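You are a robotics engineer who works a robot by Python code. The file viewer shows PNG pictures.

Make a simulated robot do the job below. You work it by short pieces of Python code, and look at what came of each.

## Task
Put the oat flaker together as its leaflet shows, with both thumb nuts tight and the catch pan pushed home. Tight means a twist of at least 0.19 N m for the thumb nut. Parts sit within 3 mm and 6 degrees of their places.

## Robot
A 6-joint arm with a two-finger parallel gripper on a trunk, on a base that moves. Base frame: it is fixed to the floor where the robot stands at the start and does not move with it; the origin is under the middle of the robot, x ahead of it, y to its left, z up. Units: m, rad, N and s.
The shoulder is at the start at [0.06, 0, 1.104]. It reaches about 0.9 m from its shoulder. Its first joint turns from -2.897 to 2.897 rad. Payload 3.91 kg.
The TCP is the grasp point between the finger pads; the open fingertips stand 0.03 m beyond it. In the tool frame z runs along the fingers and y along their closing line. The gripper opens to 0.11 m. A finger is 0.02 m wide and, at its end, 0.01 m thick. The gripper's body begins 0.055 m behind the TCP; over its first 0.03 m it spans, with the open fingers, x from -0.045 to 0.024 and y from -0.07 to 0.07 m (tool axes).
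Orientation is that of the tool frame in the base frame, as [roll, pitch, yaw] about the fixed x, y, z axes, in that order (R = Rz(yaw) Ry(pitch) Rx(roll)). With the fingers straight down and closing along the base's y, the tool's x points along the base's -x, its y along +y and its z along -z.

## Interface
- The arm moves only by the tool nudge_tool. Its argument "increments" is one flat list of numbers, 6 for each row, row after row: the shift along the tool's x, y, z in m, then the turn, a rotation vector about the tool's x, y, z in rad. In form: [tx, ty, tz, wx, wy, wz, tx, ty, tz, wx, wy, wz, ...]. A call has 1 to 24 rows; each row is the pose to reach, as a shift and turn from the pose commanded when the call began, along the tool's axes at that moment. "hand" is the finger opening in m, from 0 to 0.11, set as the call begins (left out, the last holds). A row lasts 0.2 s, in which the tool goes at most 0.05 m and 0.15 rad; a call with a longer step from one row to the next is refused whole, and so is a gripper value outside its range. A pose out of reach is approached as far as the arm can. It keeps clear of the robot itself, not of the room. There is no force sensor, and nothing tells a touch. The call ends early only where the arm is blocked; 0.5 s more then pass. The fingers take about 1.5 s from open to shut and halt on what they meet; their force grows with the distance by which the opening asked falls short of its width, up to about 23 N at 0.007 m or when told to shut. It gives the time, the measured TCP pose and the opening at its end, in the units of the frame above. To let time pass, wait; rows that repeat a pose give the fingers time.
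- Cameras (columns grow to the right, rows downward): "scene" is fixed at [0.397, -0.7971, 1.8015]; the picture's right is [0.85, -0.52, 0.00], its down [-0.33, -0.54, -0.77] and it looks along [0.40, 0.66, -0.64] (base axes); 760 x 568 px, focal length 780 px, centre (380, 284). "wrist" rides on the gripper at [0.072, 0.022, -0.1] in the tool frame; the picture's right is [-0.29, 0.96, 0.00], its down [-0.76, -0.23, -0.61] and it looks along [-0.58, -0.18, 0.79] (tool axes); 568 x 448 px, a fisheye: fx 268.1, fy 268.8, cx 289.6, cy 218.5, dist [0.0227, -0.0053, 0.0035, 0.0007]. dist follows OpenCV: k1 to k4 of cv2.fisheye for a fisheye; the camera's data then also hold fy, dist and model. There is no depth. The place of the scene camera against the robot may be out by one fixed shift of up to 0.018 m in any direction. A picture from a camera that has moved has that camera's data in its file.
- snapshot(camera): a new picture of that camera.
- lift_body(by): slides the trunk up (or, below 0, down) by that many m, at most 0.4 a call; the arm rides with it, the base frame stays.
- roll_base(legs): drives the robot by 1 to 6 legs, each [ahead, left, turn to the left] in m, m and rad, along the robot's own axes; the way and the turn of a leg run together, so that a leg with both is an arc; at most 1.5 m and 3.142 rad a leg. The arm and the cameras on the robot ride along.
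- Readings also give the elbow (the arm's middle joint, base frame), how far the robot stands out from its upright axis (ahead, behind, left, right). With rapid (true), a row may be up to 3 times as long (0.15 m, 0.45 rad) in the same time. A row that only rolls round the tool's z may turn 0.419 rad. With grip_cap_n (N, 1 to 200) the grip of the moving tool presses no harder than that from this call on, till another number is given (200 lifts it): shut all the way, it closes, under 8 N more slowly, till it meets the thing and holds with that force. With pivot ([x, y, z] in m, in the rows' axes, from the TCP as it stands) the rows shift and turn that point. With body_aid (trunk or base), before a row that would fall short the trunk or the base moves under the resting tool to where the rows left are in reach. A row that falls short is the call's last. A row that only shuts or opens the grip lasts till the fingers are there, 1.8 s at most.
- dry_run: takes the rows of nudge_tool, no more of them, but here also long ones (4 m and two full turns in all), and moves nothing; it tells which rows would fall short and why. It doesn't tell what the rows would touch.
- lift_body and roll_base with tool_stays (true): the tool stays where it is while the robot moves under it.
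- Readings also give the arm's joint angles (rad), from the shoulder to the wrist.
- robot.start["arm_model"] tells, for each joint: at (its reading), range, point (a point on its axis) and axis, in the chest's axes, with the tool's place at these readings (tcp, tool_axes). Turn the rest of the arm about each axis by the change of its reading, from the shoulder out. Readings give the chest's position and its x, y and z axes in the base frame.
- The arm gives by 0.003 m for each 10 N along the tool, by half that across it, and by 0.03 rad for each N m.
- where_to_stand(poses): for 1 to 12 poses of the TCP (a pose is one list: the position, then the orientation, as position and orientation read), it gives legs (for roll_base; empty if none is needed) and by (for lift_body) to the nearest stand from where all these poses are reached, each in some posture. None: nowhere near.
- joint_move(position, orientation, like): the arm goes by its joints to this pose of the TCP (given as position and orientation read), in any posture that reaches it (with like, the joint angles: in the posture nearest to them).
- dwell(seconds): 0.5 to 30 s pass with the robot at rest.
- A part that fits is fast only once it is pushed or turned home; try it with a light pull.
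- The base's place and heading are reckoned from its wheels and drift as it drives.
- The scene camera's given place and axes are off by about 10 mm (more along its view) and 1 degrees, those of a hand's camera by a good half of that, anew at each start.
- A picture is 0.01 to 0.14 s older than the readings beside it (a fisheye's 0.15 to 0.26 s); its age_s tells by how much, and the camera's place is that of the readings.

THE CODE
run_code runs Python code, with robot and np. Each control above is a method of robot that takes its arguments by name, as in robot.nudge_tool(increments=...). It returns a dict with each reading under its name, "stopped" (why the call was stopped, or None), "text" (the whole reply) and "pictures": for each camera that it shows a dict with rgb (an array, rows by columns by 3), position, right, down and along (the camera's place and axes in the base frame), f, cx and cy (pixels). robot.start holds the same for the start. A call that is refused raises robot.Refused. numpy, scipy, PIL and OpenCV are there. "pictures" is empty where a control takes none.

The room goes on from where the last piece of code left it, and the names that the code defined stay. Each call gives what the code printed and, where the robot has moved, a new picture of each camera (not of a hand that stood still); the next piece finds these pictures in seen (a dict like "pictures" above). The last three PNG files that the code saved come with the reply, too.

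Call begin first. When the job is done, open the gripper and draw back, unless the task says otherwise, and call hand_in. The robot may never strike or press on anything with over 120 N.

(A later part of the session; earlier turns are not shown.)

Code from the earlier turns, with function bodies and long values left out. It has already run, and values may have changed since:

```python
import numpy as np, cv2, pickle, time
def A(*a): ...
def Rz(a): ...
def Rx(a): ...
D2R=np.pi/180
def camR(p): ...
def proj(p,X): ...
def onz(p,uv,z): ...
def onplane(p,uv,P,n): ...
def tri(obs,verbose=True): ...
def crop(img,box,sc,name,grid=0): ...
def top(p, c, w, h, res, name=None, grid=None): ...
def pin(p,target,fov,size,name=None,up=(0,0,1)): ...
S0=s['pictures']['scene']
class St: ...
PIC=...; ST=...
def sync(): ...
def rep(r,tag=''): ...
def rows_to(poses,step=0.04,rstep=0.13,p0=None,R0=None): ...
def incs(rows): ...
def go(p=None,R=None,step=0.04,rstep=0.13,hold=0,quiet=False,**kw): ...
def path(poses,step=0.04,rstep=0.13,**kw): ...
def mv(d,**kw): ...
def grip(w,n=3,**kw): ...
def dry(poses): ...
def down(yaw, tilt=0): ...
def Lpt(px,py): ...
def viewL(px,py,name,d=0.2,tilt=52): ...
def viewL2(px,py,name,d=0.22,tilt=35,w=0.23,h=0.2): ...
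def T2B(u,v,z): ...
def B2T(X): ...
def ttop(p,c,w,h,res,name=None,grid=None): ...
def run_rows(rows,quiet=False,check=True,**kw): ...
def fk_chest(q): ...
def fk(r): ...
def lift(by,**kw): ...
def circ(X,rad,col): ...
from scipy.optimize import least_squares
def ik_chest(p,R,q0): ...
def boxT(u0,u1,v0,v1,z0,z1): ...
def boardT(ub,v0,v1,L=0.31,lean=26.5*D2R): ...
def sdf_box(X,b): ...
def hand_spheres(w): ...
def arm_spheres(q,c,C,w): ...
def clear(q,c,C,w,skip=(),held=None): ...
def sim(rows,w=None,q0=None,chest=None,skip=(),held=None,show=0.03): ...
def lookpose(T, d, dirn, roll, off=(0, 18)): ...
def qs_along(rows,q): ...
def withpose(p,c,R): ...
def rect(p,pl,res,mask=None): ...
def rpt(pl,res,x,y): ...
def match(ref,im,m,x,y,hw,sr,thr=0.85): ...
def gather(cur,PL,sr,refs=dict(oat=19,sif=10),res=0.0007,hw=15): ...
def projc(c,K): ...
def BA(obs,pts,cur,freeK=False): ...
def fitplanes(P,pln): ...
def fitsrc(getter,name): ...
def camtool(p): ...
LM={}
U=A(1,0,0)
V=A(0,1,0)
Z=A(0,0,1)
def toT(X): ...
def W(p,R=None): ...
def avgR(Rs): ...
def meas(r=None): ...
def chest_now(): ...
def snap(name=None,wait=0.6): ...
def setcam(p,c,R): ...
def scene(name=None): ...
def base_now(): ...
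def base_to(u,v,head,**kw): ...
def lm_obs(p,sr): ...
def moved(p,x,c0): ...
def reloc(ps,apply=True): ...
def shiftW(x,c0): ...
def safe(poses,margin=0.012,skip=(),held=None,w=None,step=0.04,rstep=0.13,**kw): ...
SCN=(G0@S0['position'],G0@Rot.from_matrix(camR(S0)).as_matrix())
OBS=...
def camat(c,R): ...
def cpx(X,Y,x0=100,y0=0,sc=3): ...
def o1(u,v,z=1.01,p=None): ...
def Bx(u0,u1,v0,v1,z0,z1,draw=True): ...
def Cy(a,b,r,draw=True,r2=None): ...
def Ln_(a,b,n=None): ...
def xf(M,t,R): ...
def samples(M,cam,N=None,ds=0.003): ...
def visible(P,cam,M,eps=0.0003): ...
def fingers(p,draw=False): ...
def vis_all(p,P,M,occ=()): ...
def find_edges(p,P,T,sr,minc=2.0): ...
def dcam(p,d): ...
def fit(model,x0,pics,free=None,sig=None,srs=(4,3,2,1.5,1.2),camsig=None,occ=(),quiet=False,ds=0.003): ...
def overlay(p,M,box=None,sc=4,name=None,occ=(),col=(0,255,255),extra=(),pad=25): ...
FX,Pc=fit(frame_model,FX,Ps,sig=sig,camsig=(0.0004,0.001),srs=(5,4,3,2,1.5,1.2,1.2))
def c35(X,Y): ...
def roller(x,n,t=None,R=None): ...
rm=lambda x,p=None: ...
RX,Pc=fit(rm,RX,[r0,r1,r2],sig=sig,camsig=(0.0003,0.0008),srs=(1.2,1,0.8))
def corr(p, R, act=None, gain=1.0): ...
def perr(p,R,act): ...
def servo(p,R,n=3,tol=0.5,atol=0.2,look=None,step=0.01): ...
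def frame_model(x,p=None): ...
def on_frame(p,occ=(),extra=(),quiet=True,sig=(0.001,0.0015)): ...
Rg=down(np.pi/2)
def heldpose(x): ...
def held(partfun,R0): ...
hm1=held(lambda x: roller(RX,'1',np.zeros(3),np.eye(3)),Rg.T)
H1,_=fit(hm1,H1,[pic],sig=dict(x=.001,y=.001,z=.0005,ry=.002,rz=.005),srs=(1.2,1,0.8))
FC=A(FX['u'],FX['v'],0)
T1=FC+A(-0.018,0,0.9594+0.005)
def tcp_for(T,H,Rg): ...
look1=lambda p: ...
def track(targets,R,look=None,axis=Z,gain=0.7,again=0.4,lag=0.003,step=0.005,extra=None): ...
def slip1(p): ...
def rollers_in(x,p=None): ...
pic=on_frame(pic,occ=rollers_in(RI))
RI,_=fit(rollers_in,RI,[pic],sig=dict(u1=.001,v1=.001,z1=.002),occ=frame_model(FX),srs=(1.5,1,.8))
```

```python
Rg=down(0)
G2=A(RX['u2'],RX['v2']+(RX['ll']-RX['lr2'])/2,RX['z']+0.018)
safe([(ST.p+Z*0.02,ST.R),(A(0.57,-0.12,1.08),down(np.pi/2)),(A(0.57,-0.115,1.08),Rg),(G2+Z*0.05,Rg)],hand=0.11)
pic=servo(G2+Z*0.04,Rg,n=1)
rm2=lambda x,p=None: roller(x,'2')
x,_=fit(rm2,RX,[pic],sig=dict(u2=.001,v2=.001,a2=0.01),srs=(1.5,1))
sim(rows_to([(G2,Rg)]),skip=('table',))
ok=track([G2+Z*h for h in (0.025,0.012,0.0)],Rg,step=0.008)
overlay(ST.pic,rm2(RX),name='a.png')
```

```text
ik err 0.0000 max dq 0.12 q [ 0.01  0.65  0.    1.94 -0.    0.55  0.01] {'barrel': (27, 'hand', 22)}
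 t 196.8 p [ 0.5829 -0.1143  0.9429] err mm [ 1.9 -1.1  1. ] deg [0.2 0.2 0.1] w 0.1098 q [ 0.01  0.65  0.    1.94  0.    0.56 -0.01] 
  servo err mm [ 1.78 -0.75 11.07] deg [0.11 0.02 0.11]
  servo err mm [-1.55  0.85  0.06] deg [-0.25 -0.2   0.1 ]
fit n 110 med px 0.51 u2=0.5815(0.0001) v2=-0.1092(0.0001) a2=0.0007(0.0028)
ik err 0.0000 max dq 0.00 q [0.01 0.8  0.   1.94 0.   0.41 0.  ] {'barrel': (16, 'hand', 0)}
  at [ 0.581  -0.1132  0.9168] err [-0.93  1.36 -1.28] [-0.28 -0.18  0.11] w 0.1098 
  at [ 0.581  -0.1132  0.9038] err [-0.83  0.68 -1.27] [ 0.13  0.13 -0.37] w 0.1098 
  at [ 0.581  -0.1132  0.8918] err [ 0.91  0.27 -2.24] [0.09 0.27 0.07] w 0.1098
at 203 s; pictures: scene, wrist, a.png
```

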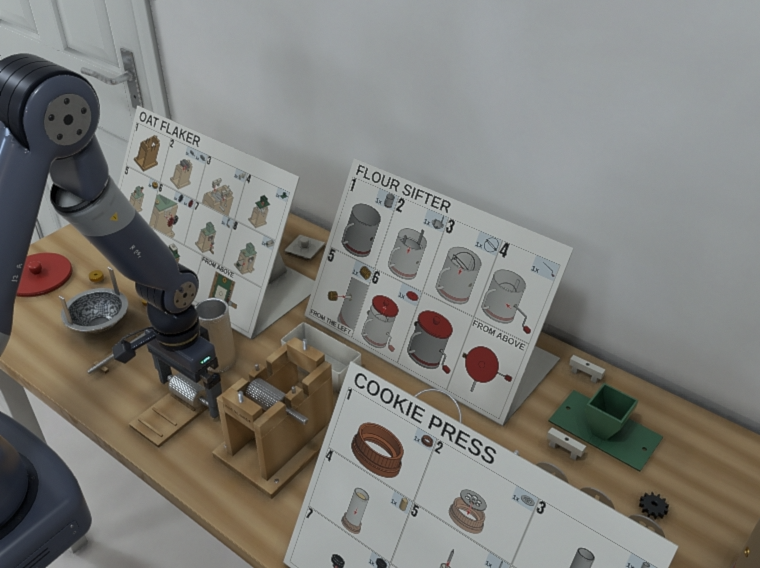

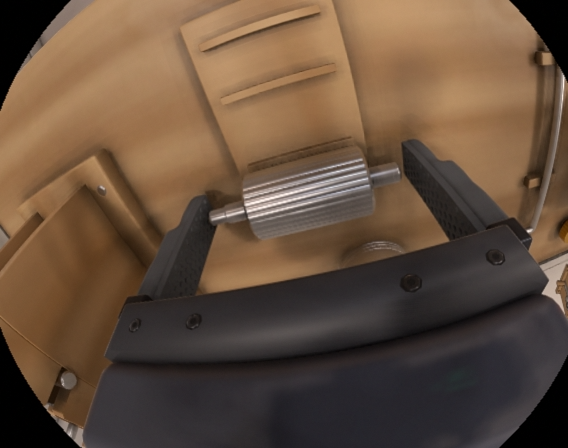

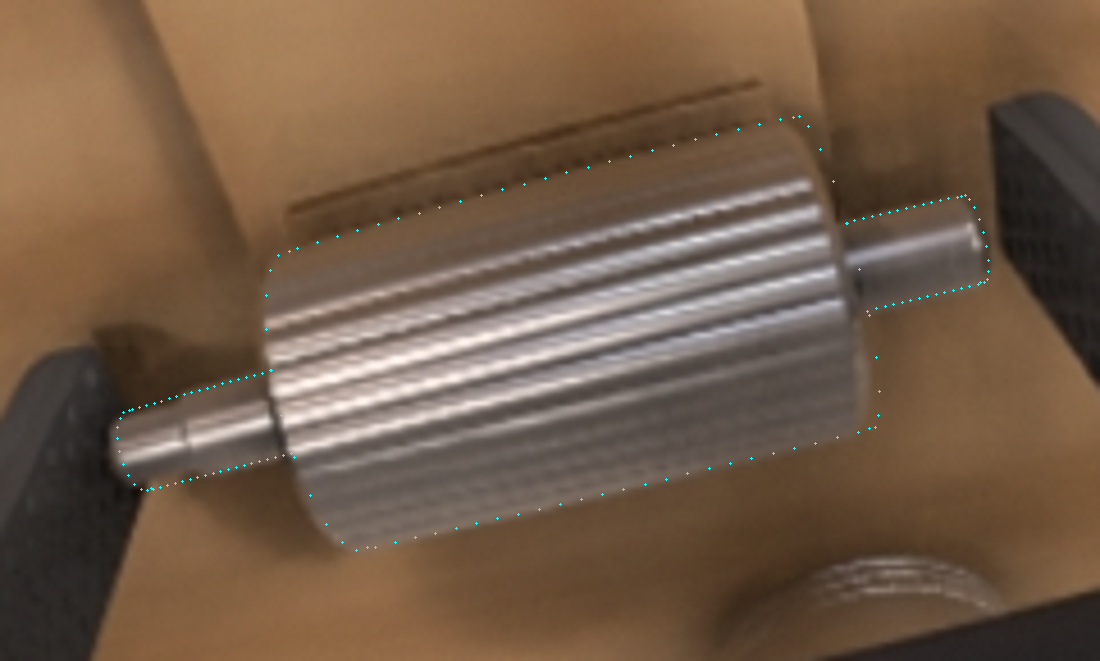

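```python
grip(0.0,n=5)
pa=snap('g2a'); print(pa['w'])
mv([0,0,0.035],step=0.01)
pic=snap('g2b'); print(pic['w'])
hm2=held(lambda x: roller(dict(RX,**{k:x[k] for k in ('hl','ll','lr2')}),'2',np.zeros(3),np.eye(3)),Rg.T)
H2=dict(x=0.0009,y=0.004,z=0.016,rx=0,ry=0,rz=0,hl=RX['hl'],ll=RX['ll'],lr2=RX['lr2'])
H2,_=fit(hm2,H2,[pic],sig=dict(x=.001,y=.001,z=.001,rx=.003,rz=.005,hl=.0005,ll=.001,lr2=.001),srs=(2,1.2,1,0.8))
overlay(pic,hm2(H2,pic),name='a.png')
```

```text
t 204.7 p [ 0.5824 -0.1127  0.8894] err mm [ 0.8  1.7 -1.3] deg [-0.   0.1  0. ] w 0.0997 q [0.01 0.8  0.   1.93 0.   0.41 0.  ] 
0.0997
 t 206.6 p [ 0.5825 -0.1128  0.9247] err mm [ 0.9  1.7 -1. ] deg [0.1 0.1 0. ] w 0.0997 q [ 0.01  0.7   0.    1.94  0.    0.5  -0.  ] 
0.0997
fit n 108 med px 0.42 x=0.0001(0.0002) y=0.0039(0.0001) z=0.0168(0.0004) rx=-0.0008(0.0028) rz=0.0026(0.0026) hl=0.0287(0.0001) ll=0.0452(0.0003) lr2=0.0528(0.0004)
at 207 s; pictures: scene, wrist, a.png
```

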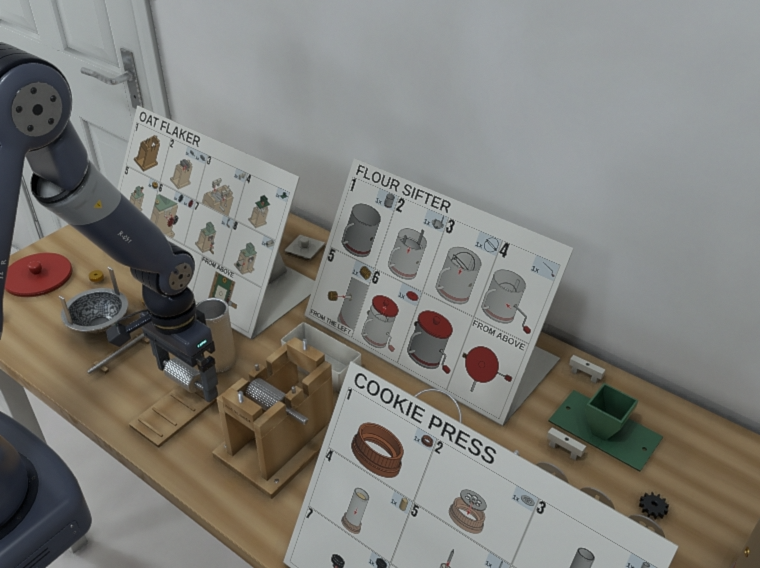

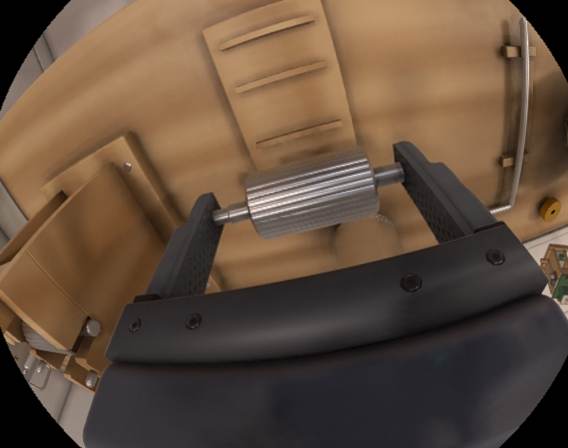

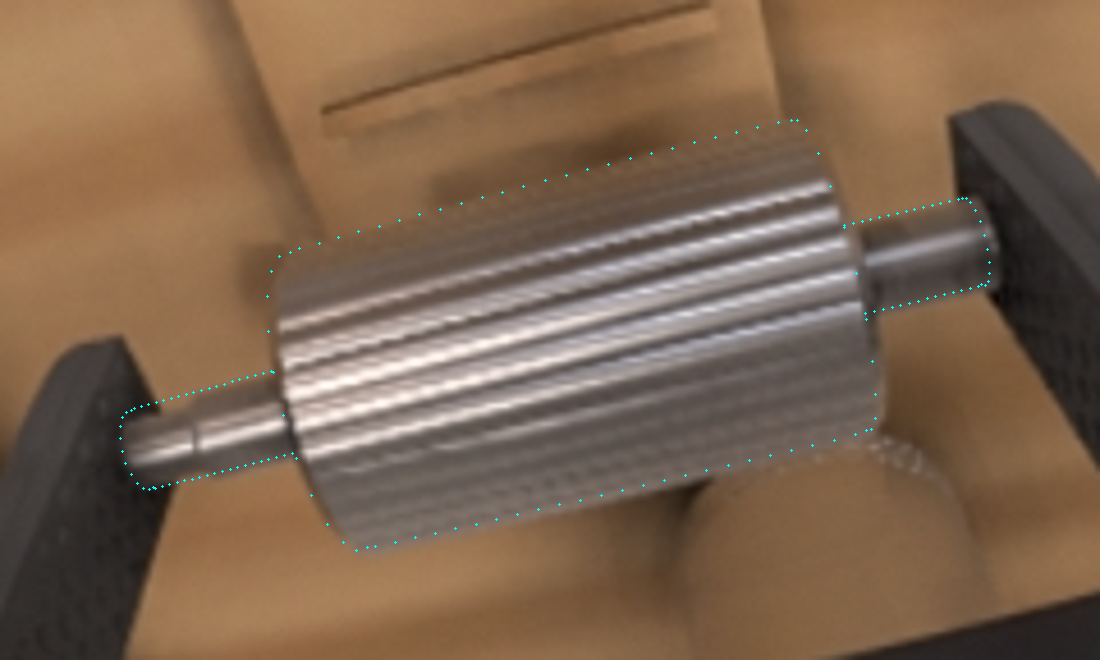

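```python
H2.update(x=0.0006,y=0.0046,z=0.016,rx=0,rz=0,ll=0.046,lr2=0.054,hl=0.029)
hs=[(0,y,0.016,0.018) for y in (-0.02,0,0.02)]
T2=FC+A(0.018,0,0.9594+0.005)
safe([(A(0.575,-0.113,1.075),Rg),(A(T2[0],-0.289,1.075),Rg),(A(T2[0],-0.289,1.05),Rg)],held=hs,step=0.025)
look2=lambda p: on_frame(p,occ=hm2(H2,p)+rollers_in(RI))
ST.pic=look2(snap())
ok=track([tcp_for(T2+Z*h,H2,Rg) for h in (0.058,0.052,0.047,0.043,0.040)],Rg,look2)
pic=ST.pic; overlay(pic,frame_model(FX),name='a.png',extra=hm2(H2,pic),occ=hm2(H2,pic))
```

```text
ik err 0.0000 max dq 0.08 q [ 0.43  0.56  0.    1.6   0.    0.98 -0.42] {'frame': (22, 'held', 14), 'studR': (29, 'held', 14)}
 t 210.6 p [ 0.63   -0.2877  1.0502] err mm [0.8 1.3 0.2] deg [0.1 0.2 0. ] w 0.0997 q [ 0.43  0.56  0.    1.6   0.    0.99 -0.42] 
  at [ 0.6299 -0.2891  1.0384] err [-0.19  1.   -0.39] [-0.25 -0.02 -0.01] w 0.0997 
  at [ 0.6299 -0.2891  1.0324] err [-0.04 -0.38 -0.96] [-0.22 -0.06  0.01] w 0.0997 
  at [ 0.6299 -0.2891  1.0274] err [ 0.13 -0.19 -0.88] [-0.23 -0.04  0.  ] w 0.0997 
  at [ 0.6299 -0.2891  1.0234] err [ 0.14 -0.46 -0.65] [ 0.41 -0.07  0.05] w 0.0997 
  at [ 0.6299 -0.2891  1.0204] err [ 0.68 -0.4  -0.82] [ 0.42 -0.11  0.02] w 0.0997
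at 218 s; pictures: scene, wrist, a.png
```

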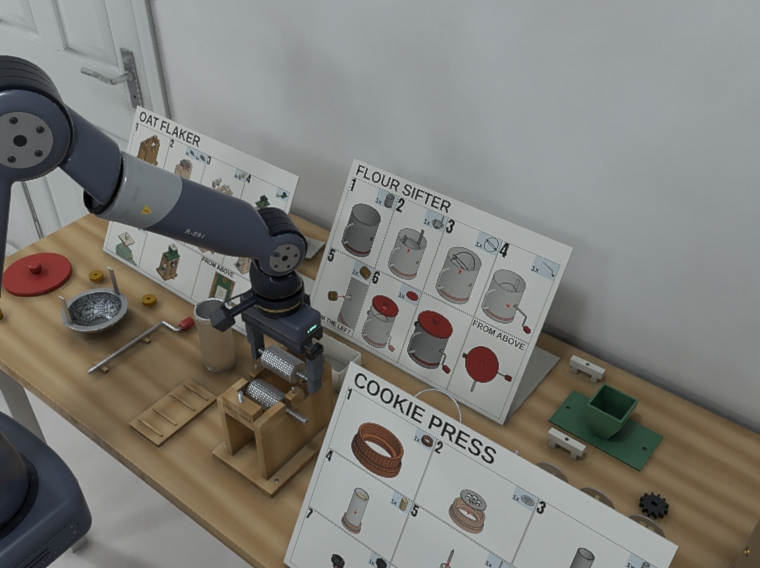

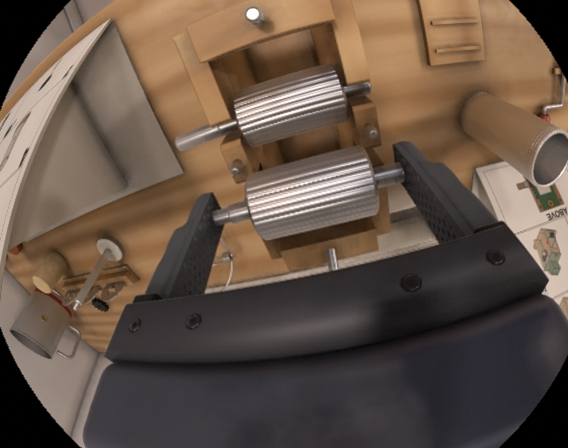

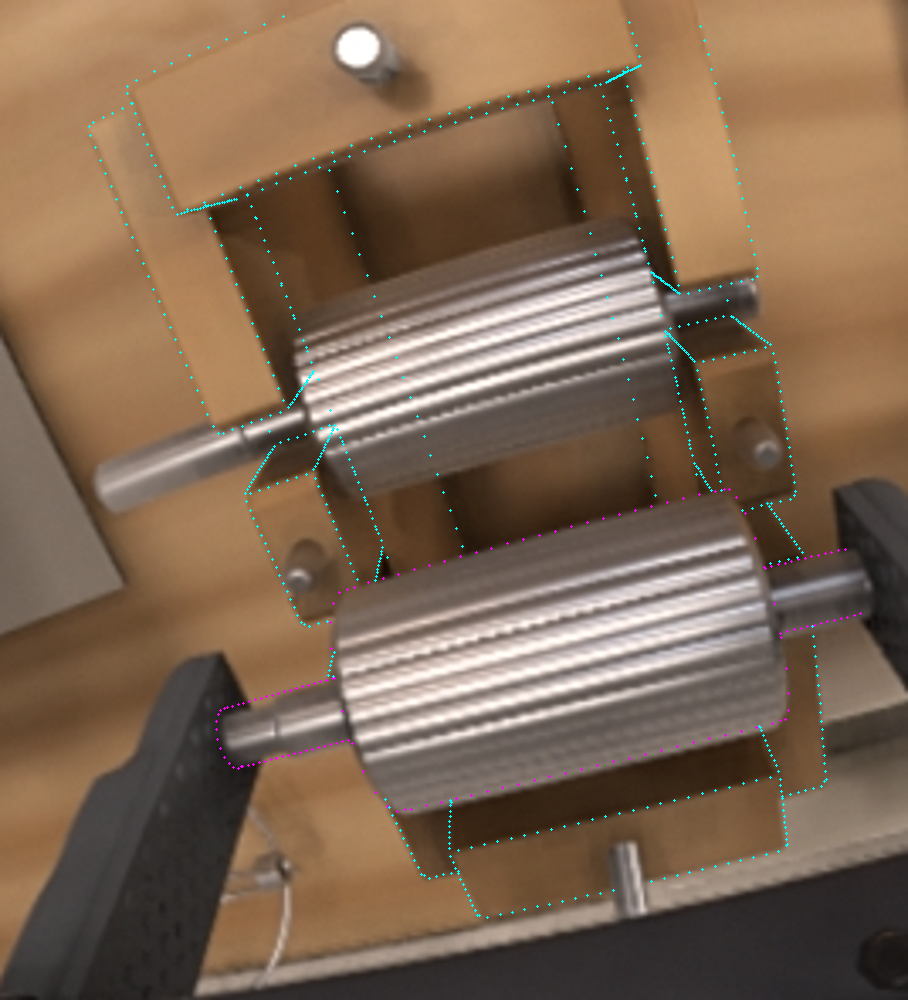

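```python
ok=track([tcp_for(T2+Z*h,H2,Rg) for h in (0.037,0.034,0.030,0.026,0.023,0.020,0.016)],Rg,look2,lag=0.002)
if ok: ok=track([tcp_for(T2+Z*h,H2,Rg) for h in (0.011,0.006,0.002,0.0,-0.0015)],Rg,look2,lag=0.002)
pic=ST.pic; overlay(pic,frame_model(FX),name='a.png',extra=hm2(H2,pic),occ=hm2(H2,pic))
```

```text
at [ 0.6299 -0.2891  1.0174] err [-0.03  0.13  0.5 ] [-0.34  0.1   0.02] w 0.0997 
  at [ 0.6299 -0.2891  1.0144] err [-0.41  1.01  0.64] [-0.35  0.08  0.04] w 0.0997 
  at [ 0.6299 -0.2891  1.0104] err [-0.41 -0.05  0.79] [0.36 0.02 0.03] w 0.0997 
  at [ 0.6299 -0.2891  1.0064] err [ 0.08 -0.01  0.94] [0.35 0.   0.  ] w 0.0997 
  at [ 0.6299 -0.2891  1.0034] err [-0.62  0.35  0.97] [-0.04 -0.27  0.01] w 0.0997 
  at [ 0.6299 -0.2891  1.0004] err [-0.04  0.68 -0.02] [-0.08 -0.17 -0.  ] w 0.0997 
  at [ 0.6299 -0.2891  0.9964] err [ 0.47 -0.68  0.28] [-0.03 -0.24  0.1 ] w 0.0997 
  at [ 0.6299 -0.2891  0.9914] err [ 0.22 -0.53  0.55] [-0.    0.32  0.04] w 0.0997 
  at [ 0.6299 -0.2891  0.9864] err [0.2  0.47 0.42] [0.03 0.36 0.06] w 0.0997 
  at [ 0.6299 -0.2891  0.9824] err [0.03 0.65 0.35] [-0.06 -0.34  0.06] w 0.0997 
  at [ 0.6299 -0.2891  0.9804] err [ 0.35 -0.37  0.16] [-0.04 -0.34  0.14] w 0.0997 
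  at [ 0.6299 -0.2891  0.9789] err [ 0.12 -0.58  0.54] [ 0.03  0.1  -0.01] w 0.0997
at 232 s; pictures: scene, wrist, a.png
```

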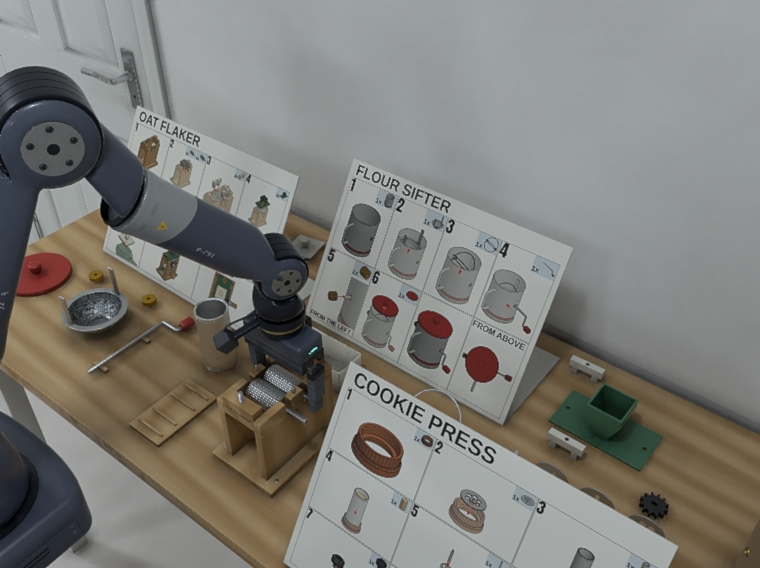

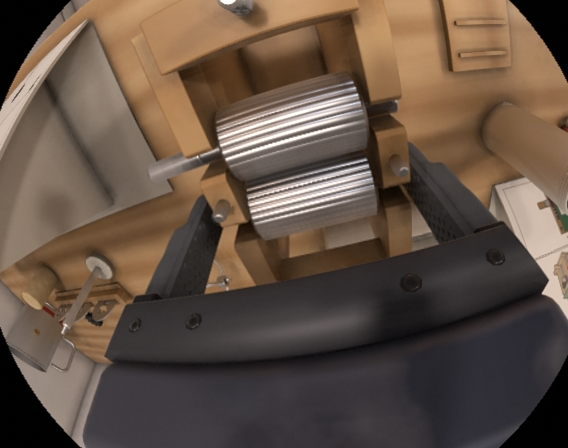

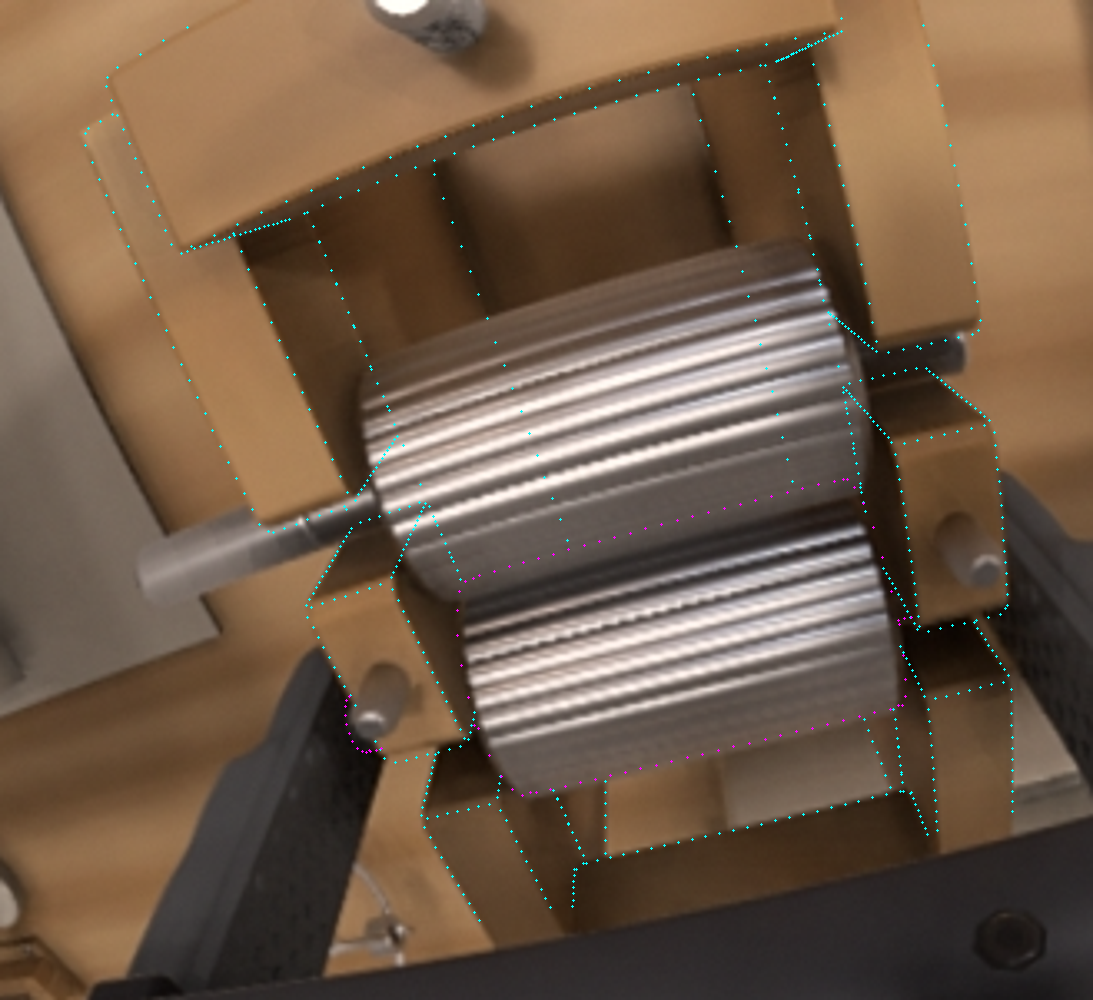

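```python
grip(0.11,n=4)
mv([0,0,0.03],step=0.008); mv([0,0,0.06],step=0.02)
pic=snap('r2in')
RX.update(ll=0.046,lr2=0.054,lr1=0.0745,hl=0.029,rs=0.005)
def rollers_in(x,p=None): return roller(RX,'1',A(x['u1'],x['v1'],x['z1']),np.eye(3))+roller(RX,'2',A(x['u2'],x['v2'],x['z2']),np.eye(3))
RI.update(u2=T2[0],v2=T2[1],z2=T2[2])
pic=on_frame(pic,occ=rollers_in(RI))
RI,_=fit(rollers_in,RI,[pic],sig=dict(u1=.0003,v1=.001,z1=.002,u2=.0003,v2=.001,z2=.002),occ=frame_model(FX),srs=(1.5,1,.8))
overlay(pic,rollers_in(RI),name='a.png',occ=frame_model(FX),pad=50)
```

```text
t 233.3 p [ 0.6288 -0.2888  0.98  ] err mm [-0.7  1.8  1. ] deg [ 0.  -0.1 -0.3] w 0.11 q [ 0.43  0.7   0.    1.64  0.    0.8  -0.41] 
 t 234.5 p [ 0.6289 -0.2883  1.0087] err mm [-0.6  2.3 -0.3] deg [ 0.  -0.1 -0.2] w 0.11 q [ 0.43  0.64  0.    1.63  0.    0.88 -0.41] 
 t 235.7 p [ 0.6291 -0.2875  1.0702] err mm [-0.4  3.1  1.2] deg [ 0.  -0.1 -0.2] w 0.11 q [ 0.42  0.52  0.    1.58  0.    1.04 -0.4 ] 
fit n 196 med px 0.27 u1=0.5937(0.0001) v1=-0.2850(0.0002) z1=0.9646(0.0006) u2=0.6294(0.0002) v2=-0.2843(0.0002) z2=0.9643(0.0006)
at 236 s; pictures: scene, wrist, a.png
```

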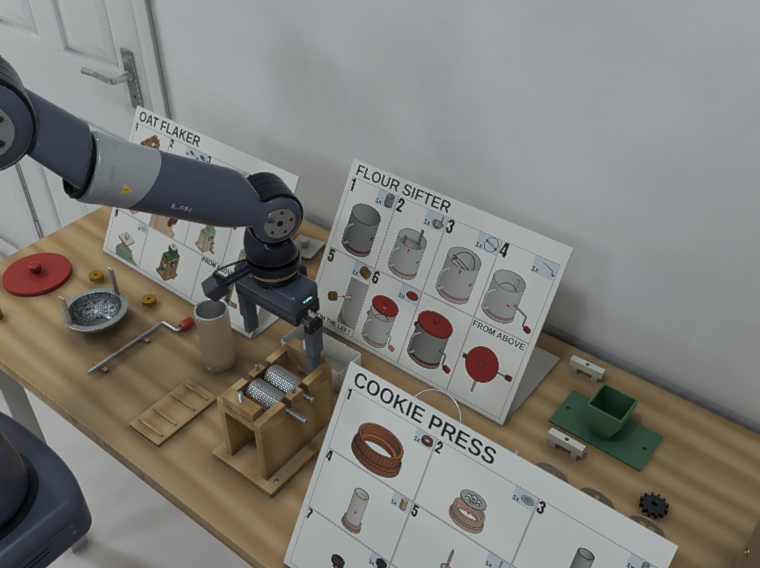

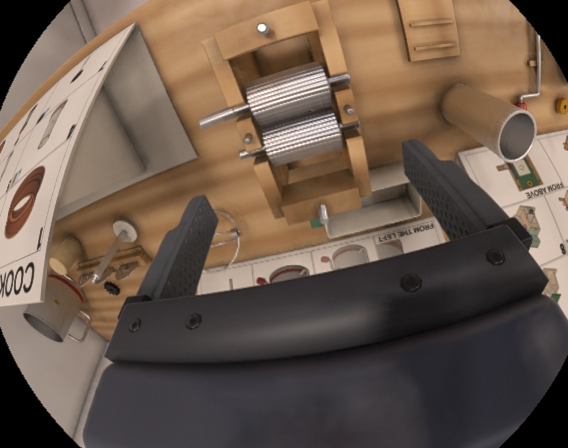

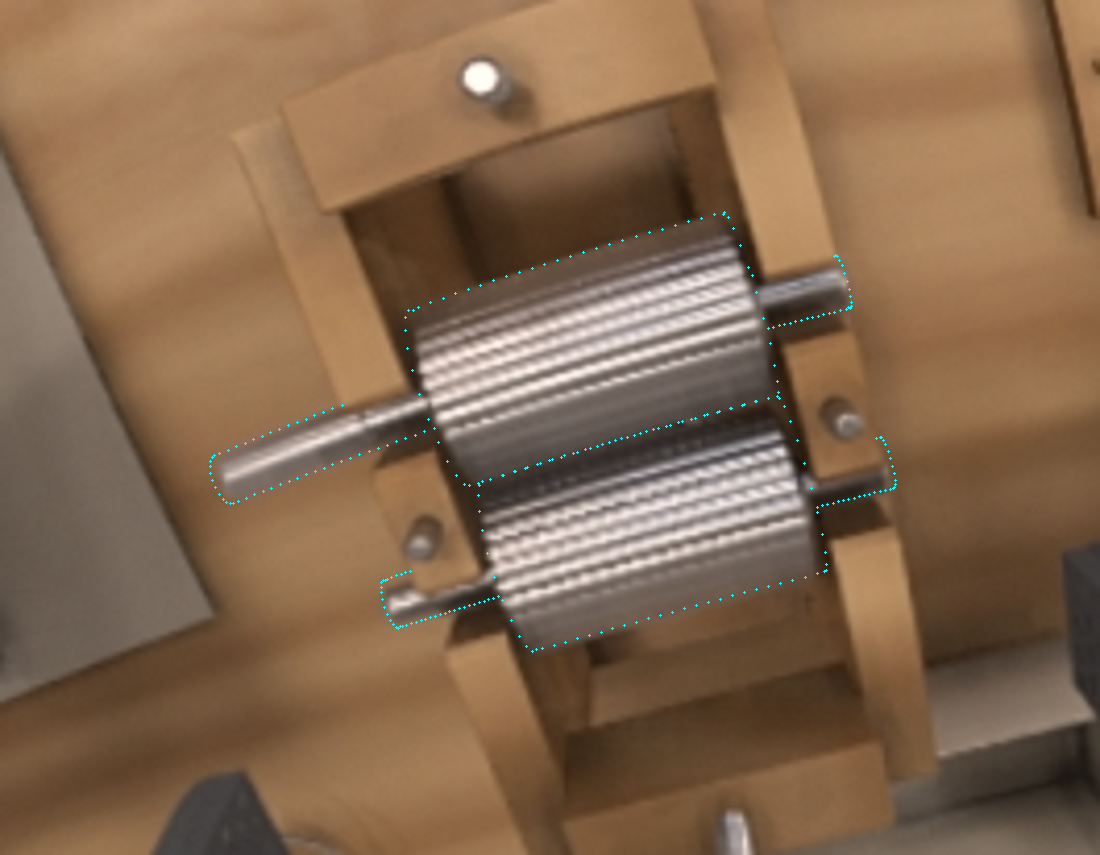

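```python
Sp=withpose(S0,*SCN)
def lm_obs_scene(p,sr):
    X=[];uv=[]
    for n,L in LM.items():
        pl=L['pl']; im,m=rect(p,pl,0.0007,mask=np.full(p['rgb'].shape[:2],255,np.uint8)); ref=cv2.GaussianBlur(L['ref'],(0,0),1.2)
        for x,y in L['F']:
            r=match(ref,im,m,x,y,15,sr,0.8)
            if r: X.append(rpt(pl,0.0007,x,y)); uv.append(proj(p,rpt(pl,0.0007,r[0],r[1])))
    return np.array(X),np.array(uv)
d=np.zeros(6)
for sr in (45,6):
    X,uv=lm_obs_scene(dcam(Sp,d),sr)
    f=lambda d:np.r_[(proj(dcam(Sp,d),X)-uv).ravel()/0.2,d[:3]/0.015,d[3:]/0.02]
    for sc in (20,2): d=least_squares(f,d,loss='cauchy',f_scale=sc,x_scale=1e-2).x
    print(len(X),d,np.median(np.abs(f(d)))*0.2)
Sp=dcam(Sp,d)
# joint refinement with the frame's edges
M=frame_model(FX); P,T,N=samples(M,Sp['position']); v=vis_all(Sp,P,M)
for sr in (2,1.2,1):
    tg,n,w=find_edges(Sp,P[v],T[v],sr)
    f=lambda d:np.r_[(proj(dcam(Sp,d),X)-uv).ravel()/0.2,((proj(dcam(Sp,d),P[v])-tg)*n).sum(1)*np.sqrt(w)/0.8]
    d=least_squares(f,np.zeros(6),loss='cauchy',f_scale=1.5,x_scale=1e-2).x; print(d,np.median(np.abs(f(d)))); Sp=dcam(Sp,d)
SCN=(Sp['position'],camR(Sp)); PIC['S0']=Sp
overlay(Sp,M,name='a.png')
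for nm,uv_,z in [('cap2',(587,364),0.875),('cap1',(567,439),0.875),('hopper holeL',(568,407),0.854),('hopper holeR',(644,448),0.854),('gear',(654,503),0.861),('lid',(304,241),0.87),('nut',(149,298),0.861),('nut',(96,274),0.861)]: print(nm,onz(Sp,uv_,z))
tri([(Sp,(350,362)),(PIC['f0'],(122,255))]); tri([(Sp,(678,546)),(PIC['f0'],(0,283))])
print(onz(PIC['f0'],(167,40),0.851),onz(PIC['f4'],(124,8),0.851))
```

```text
120 [-0.0099  0.0075  0.0047 -0.0016 -0.0026 -0.0144] 0.06868664764678556
117 [-0.0099  0.0074  0.0046 -0.0015 -0.0027 -0.0144] 0.06306991555581476
[ 0.0006  0.0005  0.0007 -0.0003  0.0008 -0.0002] 0.30469327902556204
[ 0.0002  0.      0.0002 -0.      0.0002  0.    ] 0.28833543265562767
[ 0.0001 -0.      0.     -0.      0.0001  0.    ] 0.29185685777944476
cap2 [ 1.0283 -0.59    0.875 ]
cap1 [ 0.8647 -0.6375  0.875 ]
hopper holeL [ 0.9421 -0.6029  0.854 ]
hopper holeR [ 0.9388 -0.7332  0.854 ]
gear [ 0.8483 -0.7852  0.861 ]
lid [0.9996 0.0184 0.87  ]
nut [0.6986 0.1346 0.861 ]
nut [0.6821 0.2714 0.861 ]
tri [ 0.6112 -0.4298  1.1157] [[0.9, -1.5], [-0.6, -2.9]]
tri [ 0.6337 -0.8471  1.0807] [[-1.4, 2.5], [0.3, 1.6]]
[ 0.4588 -0.4344  0.851 ] [ 0.462  -0.4307  0.851 ]
at 236 s; pictures: a.png
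```

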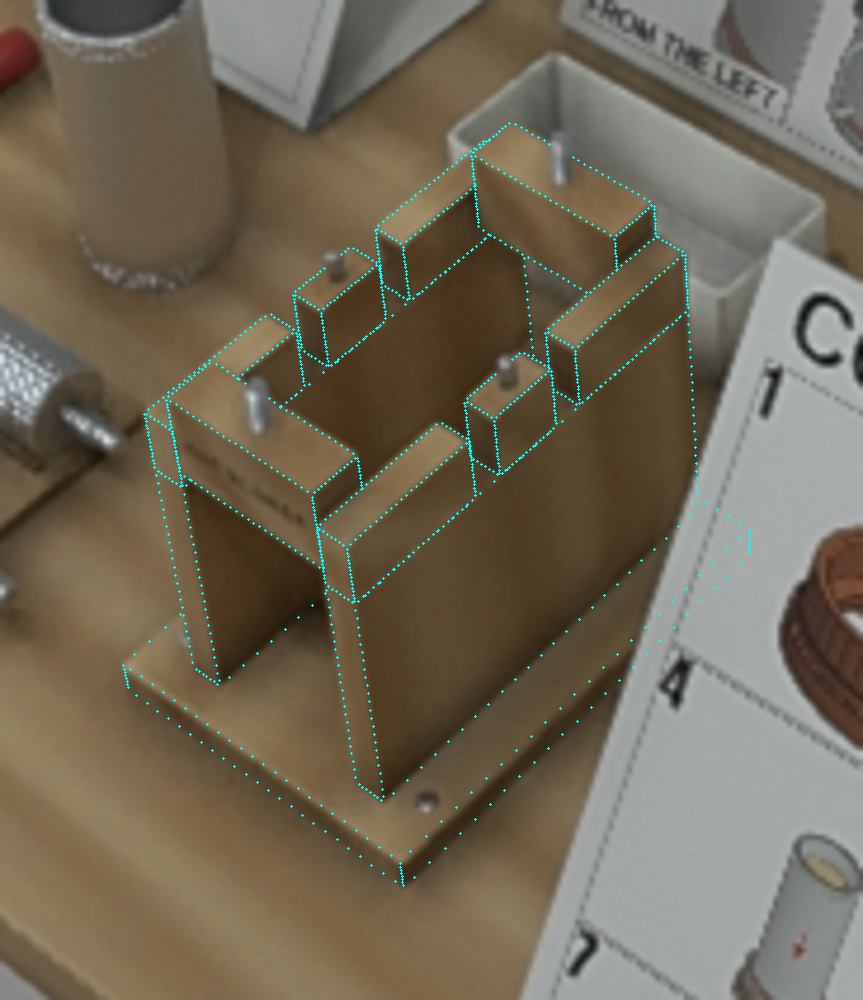

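```python
OBS['cook']=boardT(0.459,-0.86,-0.430,lean=30*D2R)
safe([(A(0.58,-0.2,1.14),down(0.8)),(A(0.52,-0.12,1.12),down(np.pi/2)),(A(0.52,-0.1,1.06),down(2.7))])
pa=snap('ch1'); Sx=scene('ch1s')
safe([(A(0.5,-0.02,0.98),down(2.6))])
pb=snap('ch2')
print(base_now(),chest_now()[0])
crop(pa,(0,0,568,320),2.2,'a.png',20); crop(pb,(0,0,568,320),2.2,'b.png',20); crop(Sx,(0,380,160,568),5,'c.png',20)
```

```text
ik err 0.0000 max dq 0.12 q [-0.04  0.21  0.    2.05 -0.    0.87 -2.65] {}
 t 241.0 p [ 0.5204 -0.097   1.059 ] err mm [ 0.4  3.  -1. ] deg [-0.1  0.2  0.1] w 0.11 q [-0.05  0.22  0.    2.05 -0.    0.87 -2.64] 
ik err 0.0000 max dq 0.13 q [-0.33  0.44  0.    2.14  0.    0.57 -2.26] {}
 t 242.7 p [ 0.4983 -0.0163  0.9789] err mm [-1.7  3.7 -1.1] deg [-0.1 -0.1  0. ] w 0.11 q [-0.34  0.44  0.    2.14 -0.    0.56 -2.24] 
[ 0.1755 -0.1149  0.0102] [ 0.1738 -0.1138  1.1415]
at 243 s; pictures: scene, wrist, a.png, b.png, c.png
```

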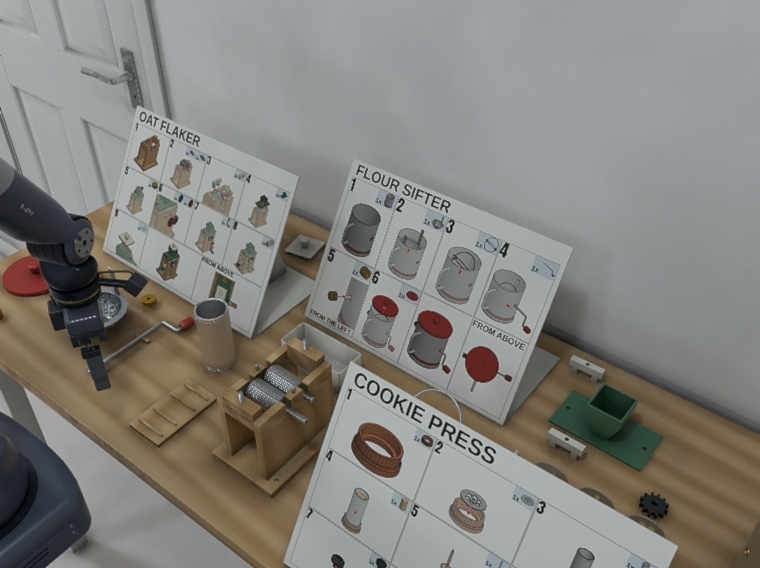

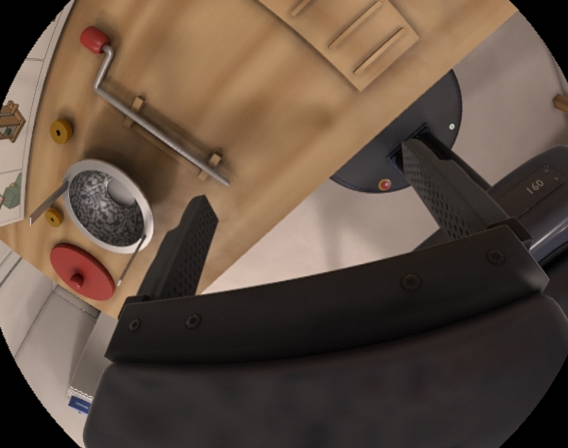

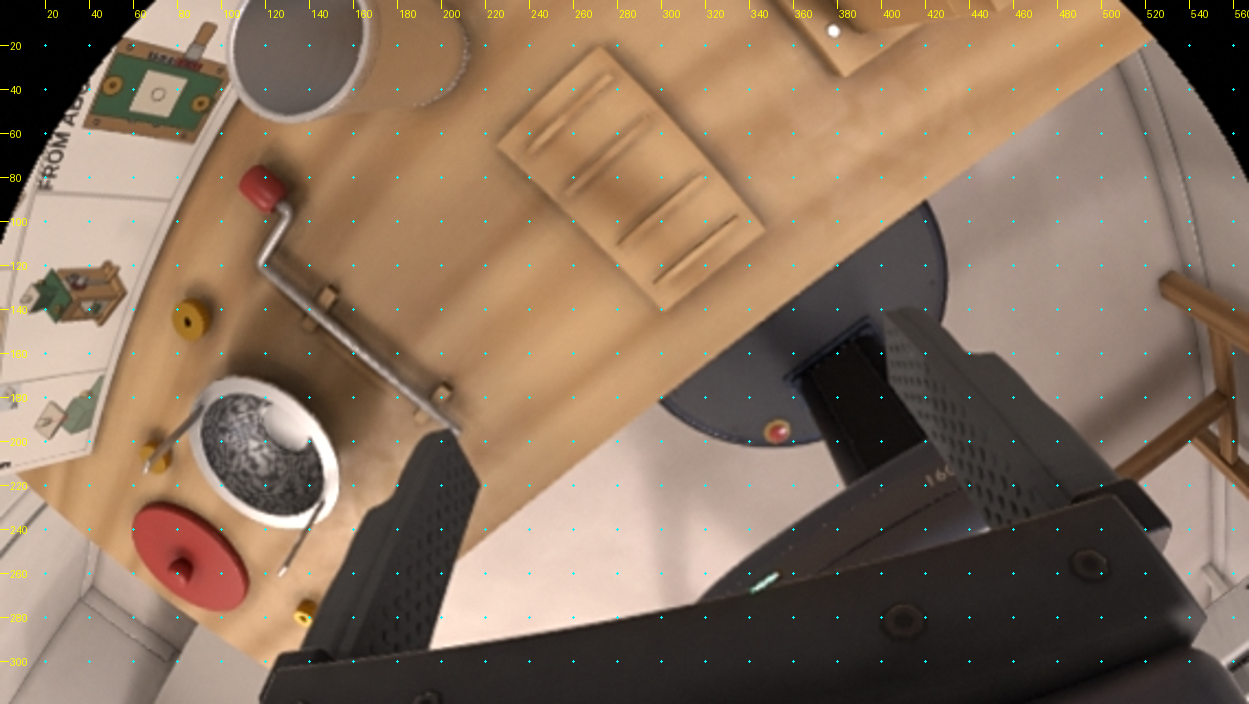

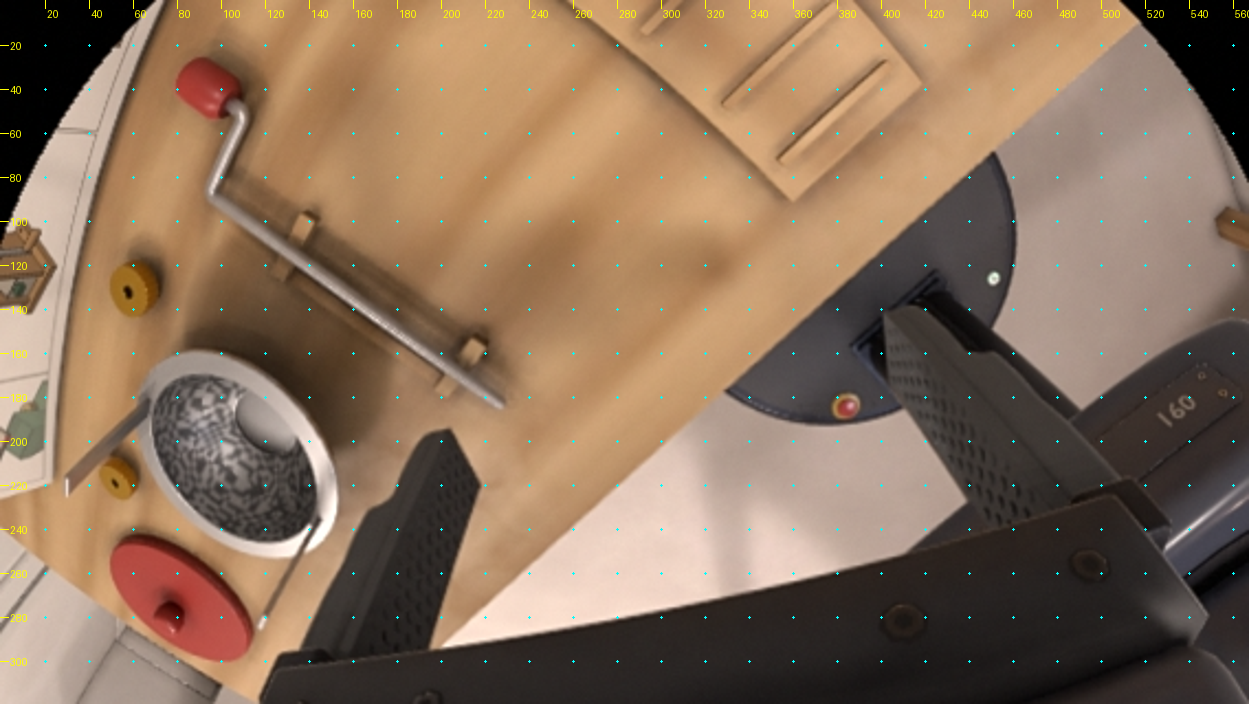

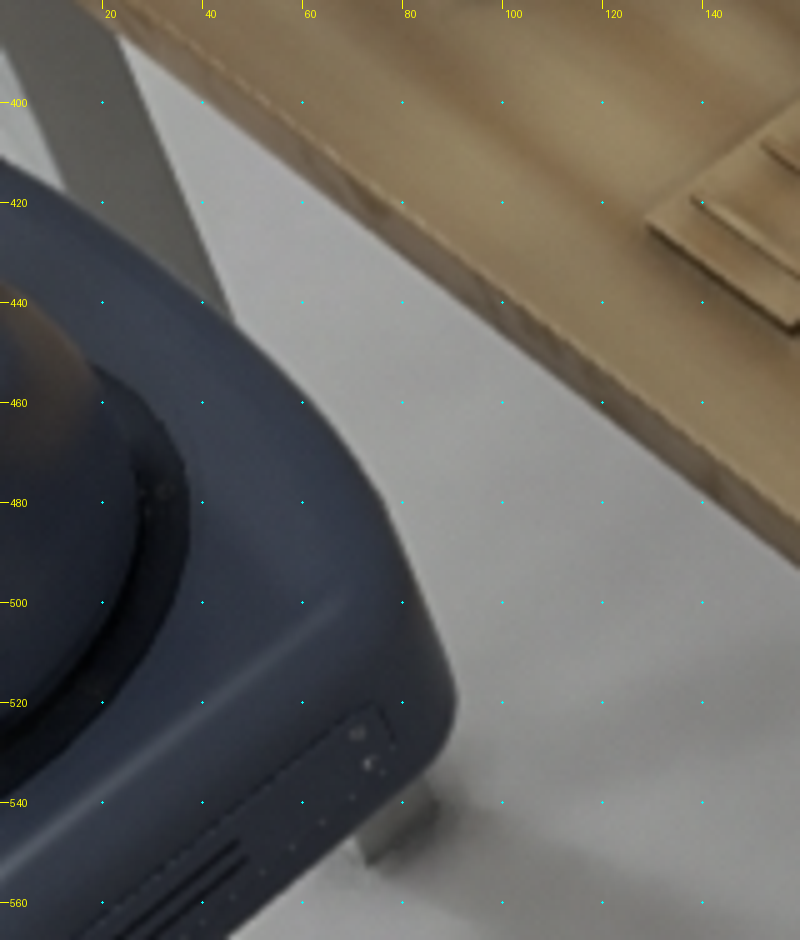

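```python
X=tri([(pa,(426,215)),(pb,(534,186)),(PIC['g1b'],(0,0))][:2]); print('label',X-chest_now()[0])
print([onz(pb,uv,0.851) for uv in [(200,291),(330,177),(516,11)]],[onz(Sp,uv,0.851) for uv in [(20,382),(160,483)]])
print('chest bottom edge',[onplane(pb,uv,A(X[0],0,0),U) for uv in [(490,185),(540,152),(415,248)]])
print('chest side',[onplane(Sx,uv,A(0,-0.114-0.125,0),V) for uv in [(71,526),(60,550),(40,525)]])
print('top ring',[onz(Sx,uv,0.976) for uv in [(37,480),(20,453),(68,500),(74,475),(40,440)]])
```

```text
tri [ 0.3522 -0.1439  0.9323] [[0.0, 0.2], [-0.1, -0.3]]
label [ 0.1784 -0.0302 -0.2092]
[array([0.4461, 0.2405, 0.851 ]), array([ 0.4422, -0.0017,  0.851 ]), array([ 0.4426, -0.2548,  0.851 ])] [array([0.4334, 0.1445, 0.851 ]), array([ 0.4438, -0.1975,  0.851 ])]
chest bottom edge [array([ 0.3522, -0.1161,  0.8989]), array([ 0.3522, -0.1742,  0.9095]), array([ 0.3522, -0.0226,  0.9034])]
chest side [array([ 0.2937, -0.239 ,  0.9612]), array([ 0.2707, -0.239 ,  0.9371]), array([ 0.2626, -0.239 ,  1.0009])]
top ring [array([ 0.304 , -0.1586,  0.976 ]), array([ 0.3153, -0.1031,  0.976 ]), array([ 0.3102, -0.2156,  0.976 ]), array([ 0.3377, -0.1893,  0.976 ]), array([ 0.3442, -0.1049,  0.976 ])]
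at 243 s; pictures: none, as the robot has not moved
```

```python
OBS['sifbase']=boxT(0.85,1.035,-0.547,-0.118,0.85,0.855); OBS['sifgus']=boxT(0.9,1.0,-0.47,-0.46,0.85,1.0)
OBS['hopper']=boxT(0.91,0.97,-0.70,-0.638,0.85,0.91)
def chest_at(u,v,h,z=1.146): return A(u,v,z),Rz(h)
def chest_clear(ch):
    c,C=ch; P=np.array([(x,y,z) for x in (0.158,) for y in np.linspace(-0.06,0.06,4) for z in (-0.23,-0.185)]+[(0.14,y,z) for y in (-.11,.11) for z in (-0.23,-0.185)]+[(x,y,z) for x in (0.08,0,-0.1) for y in (-.115,.115) for z in (-0.23,-0.185)])@C.T+c
    return min((sdf_box(P,b).min()-0.02,n) for n,b in OBS.items())
def reach(p,R,ch,w,skip=('table',),held=None,q0s=None):
    c,C=ch; best=None
    l=C.T@(p-c); a=-np.arctan2(l[1],l[0]-0.06)
    for q0 in q0s or [[a,0.9,0,1.0,0,1.0,r] for r in (0,-2,2)]:
        q,e=ik_chest(l,C.T@R,q0)
        if e<1e-4:
            cl=clear(q,c,C,w,skip,held); n=min(cl,key=lambda k:cl[k][0]); return q,cl[n][0],n+'/'+cl[n][1],cl
    return None
res=[]
for bu in (0.26,0.28):
  for bv in (-0.5,-0.6,-0.7,-0.76):
    for t in (0,0.2,0.35,0.5,0.65):
      for lean in (0,0.12,0.25):
        R=Rx(lean)@down(0,t); P=A(1.028,-0.59,0.871)-R[:,2]*0.022
        ch=chest_at(bu,bv,0); r=reach(P,R,ch,0.075)
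        if r: res.append((round(r[1]*1000),bu,bv,t,lean,r[2],round(r[3]['cook'][0]*1000),np.round(r[0],2),round(chest_clear(ch)[0]*1000)))
for r in sorted(res,key=lambda r:-r[0])[:12]: print(r)
print()
for r in sorted([r for r in res if r[4]==0],key=lambda r:-r[0])[:8]: print(r)
```

```text
(17, 0.26, -0.5, 0.2, 0.25, 'cook/upper', 17, array([ 0.22,  1.5 ,  0.  ,  0.32,  0.31,  1.18, -0.29]), 48)
(17, 0.26, -0.6, 0.2, 0.25, 'sifbase/finger', 33, array([ 0.07,  1.44,  0.  ,  0.47,  0.3 ,  1.07, -0.16]), 48)
(17, 0.26, -0.7, 0.2, 0.25, 'sifbase/finger', 32, array([-0.08,  1.44,  0.  ,  0.46,  0.27,  1.03, -0.  ]), 48)
(17, 0.26, -0.76, 0.2, 0.25, 'sifbase/finger', 24, array([-0.17,  1.47,  0.  ,  0.39,  0.24,  1.05,  0.1 ]), 48)
(17, 0.28, -0.5, 0.2, 0.25, 'sifbase/finger', 36, array([ 0.22,  1.41,  0.  ,  0.51,  0.32,  1.09, -0.33]), 30)
(17, 0.28, -0.6, 0.2, 0.25, 'sifbase/finger', 47, array([ 0.07,  1.36,  0.  ,  0.63,  0.31,  0.99, -0.2 ]), 30)
(17, 0.28, -0.7, 0.2, 0.25, 'sifbase/finger', 47, array([-0.09,  1.36,  0.  ,  0.62,  0.28,  0.95, -0.03]), 30)
(17, 0.28, -0.76, 0.2, 0.25, 'sifbase/finger', 41, array([-0.18,  1.39,  0.  ,  0.56,  0.25,  0.96,  0.08]), 30)
(14, 0.26, -0.5, 0.35, 0.25, 'hopper/hand', 49, array([ 0.22,  1.38,  0.  ,  0.61,  0.4 ,  0.89, -0.39]), 48)
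(14, 0.26, -0.6, 0.35, 0.25, 'hopper/hand', 60, array([ 0.07,  1.34,  0.  ,  0.71,  0.37,  0.78, -0.25]), 48)
(14, 0.26, -0.7, 0.35, 0.25, 'hopper/hand', 59, array([-0.09,  1.34,  0.  ,  0.7 ,  0.3 ,  0.74, -0.05]), 48)
(14, 0.26, -0.76, 0.35, 0.25, 'hopper/hand', 53, array([-0.18,  1.37,  0.  ,  0.65,  0.25,  0.75,  0.08]), 48)

(-3, 0.28, -0.6, 0, 0, 'sif/cam', 1, array([-0.01,  1.54,  0.  ,  0.21, -0.  ,  1.39,  0.01]), 30)
(-6, 0.26, -0.5, 0.2, 0, 'sif/cam', 32, array([ 0.13,  1.44,  0.  ,  0.43,  0.03,  1.07, -0.15]), 48)
(-6, 0.26, -0.5, 0.35, 0, 'sif/cam', 60, array([ 0.14,  1.34,  0.  ,  0.68,  0.07,  0.77, -0.18]), 48)
(-6, 0.26, -0.5, 0.5, 0, 'sif/cam', 76, array([ 0.15,  1.28,  0.  ,  0.86,  0.15,  0.5 , -0.26]), 48)
(-6, 0.26, -0.5, 0.65, 0, 'sif/cam', 79, array([ 0.16,  1.25,  0.  ,  1.  ,  0.38,  0.26, -0.49]), 48)
(-6, 0.26, -0.6, 0.2, 0, 'sif/cam', 38, array([-0.02,  1.42,  0.  ,  0.49, -0.  ,  1.04,  0.02]), 48)
(-6, 0.26, -0.6, 0.35, 0, 'sif/cam', 64, array([-0.02,  1.32,  0.  ,  0.72, -0.01,  0.74,  0.02]), 48)
(-6, 0.26, -0.6, 0.5, 0, 'sif/cam', 79, array([-0.02,  1.27,  0.  ,  0.9 , -0.02,  0.47,  0.03]), 48)
at 243 s; pictures: none, as the robot has not moved
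```

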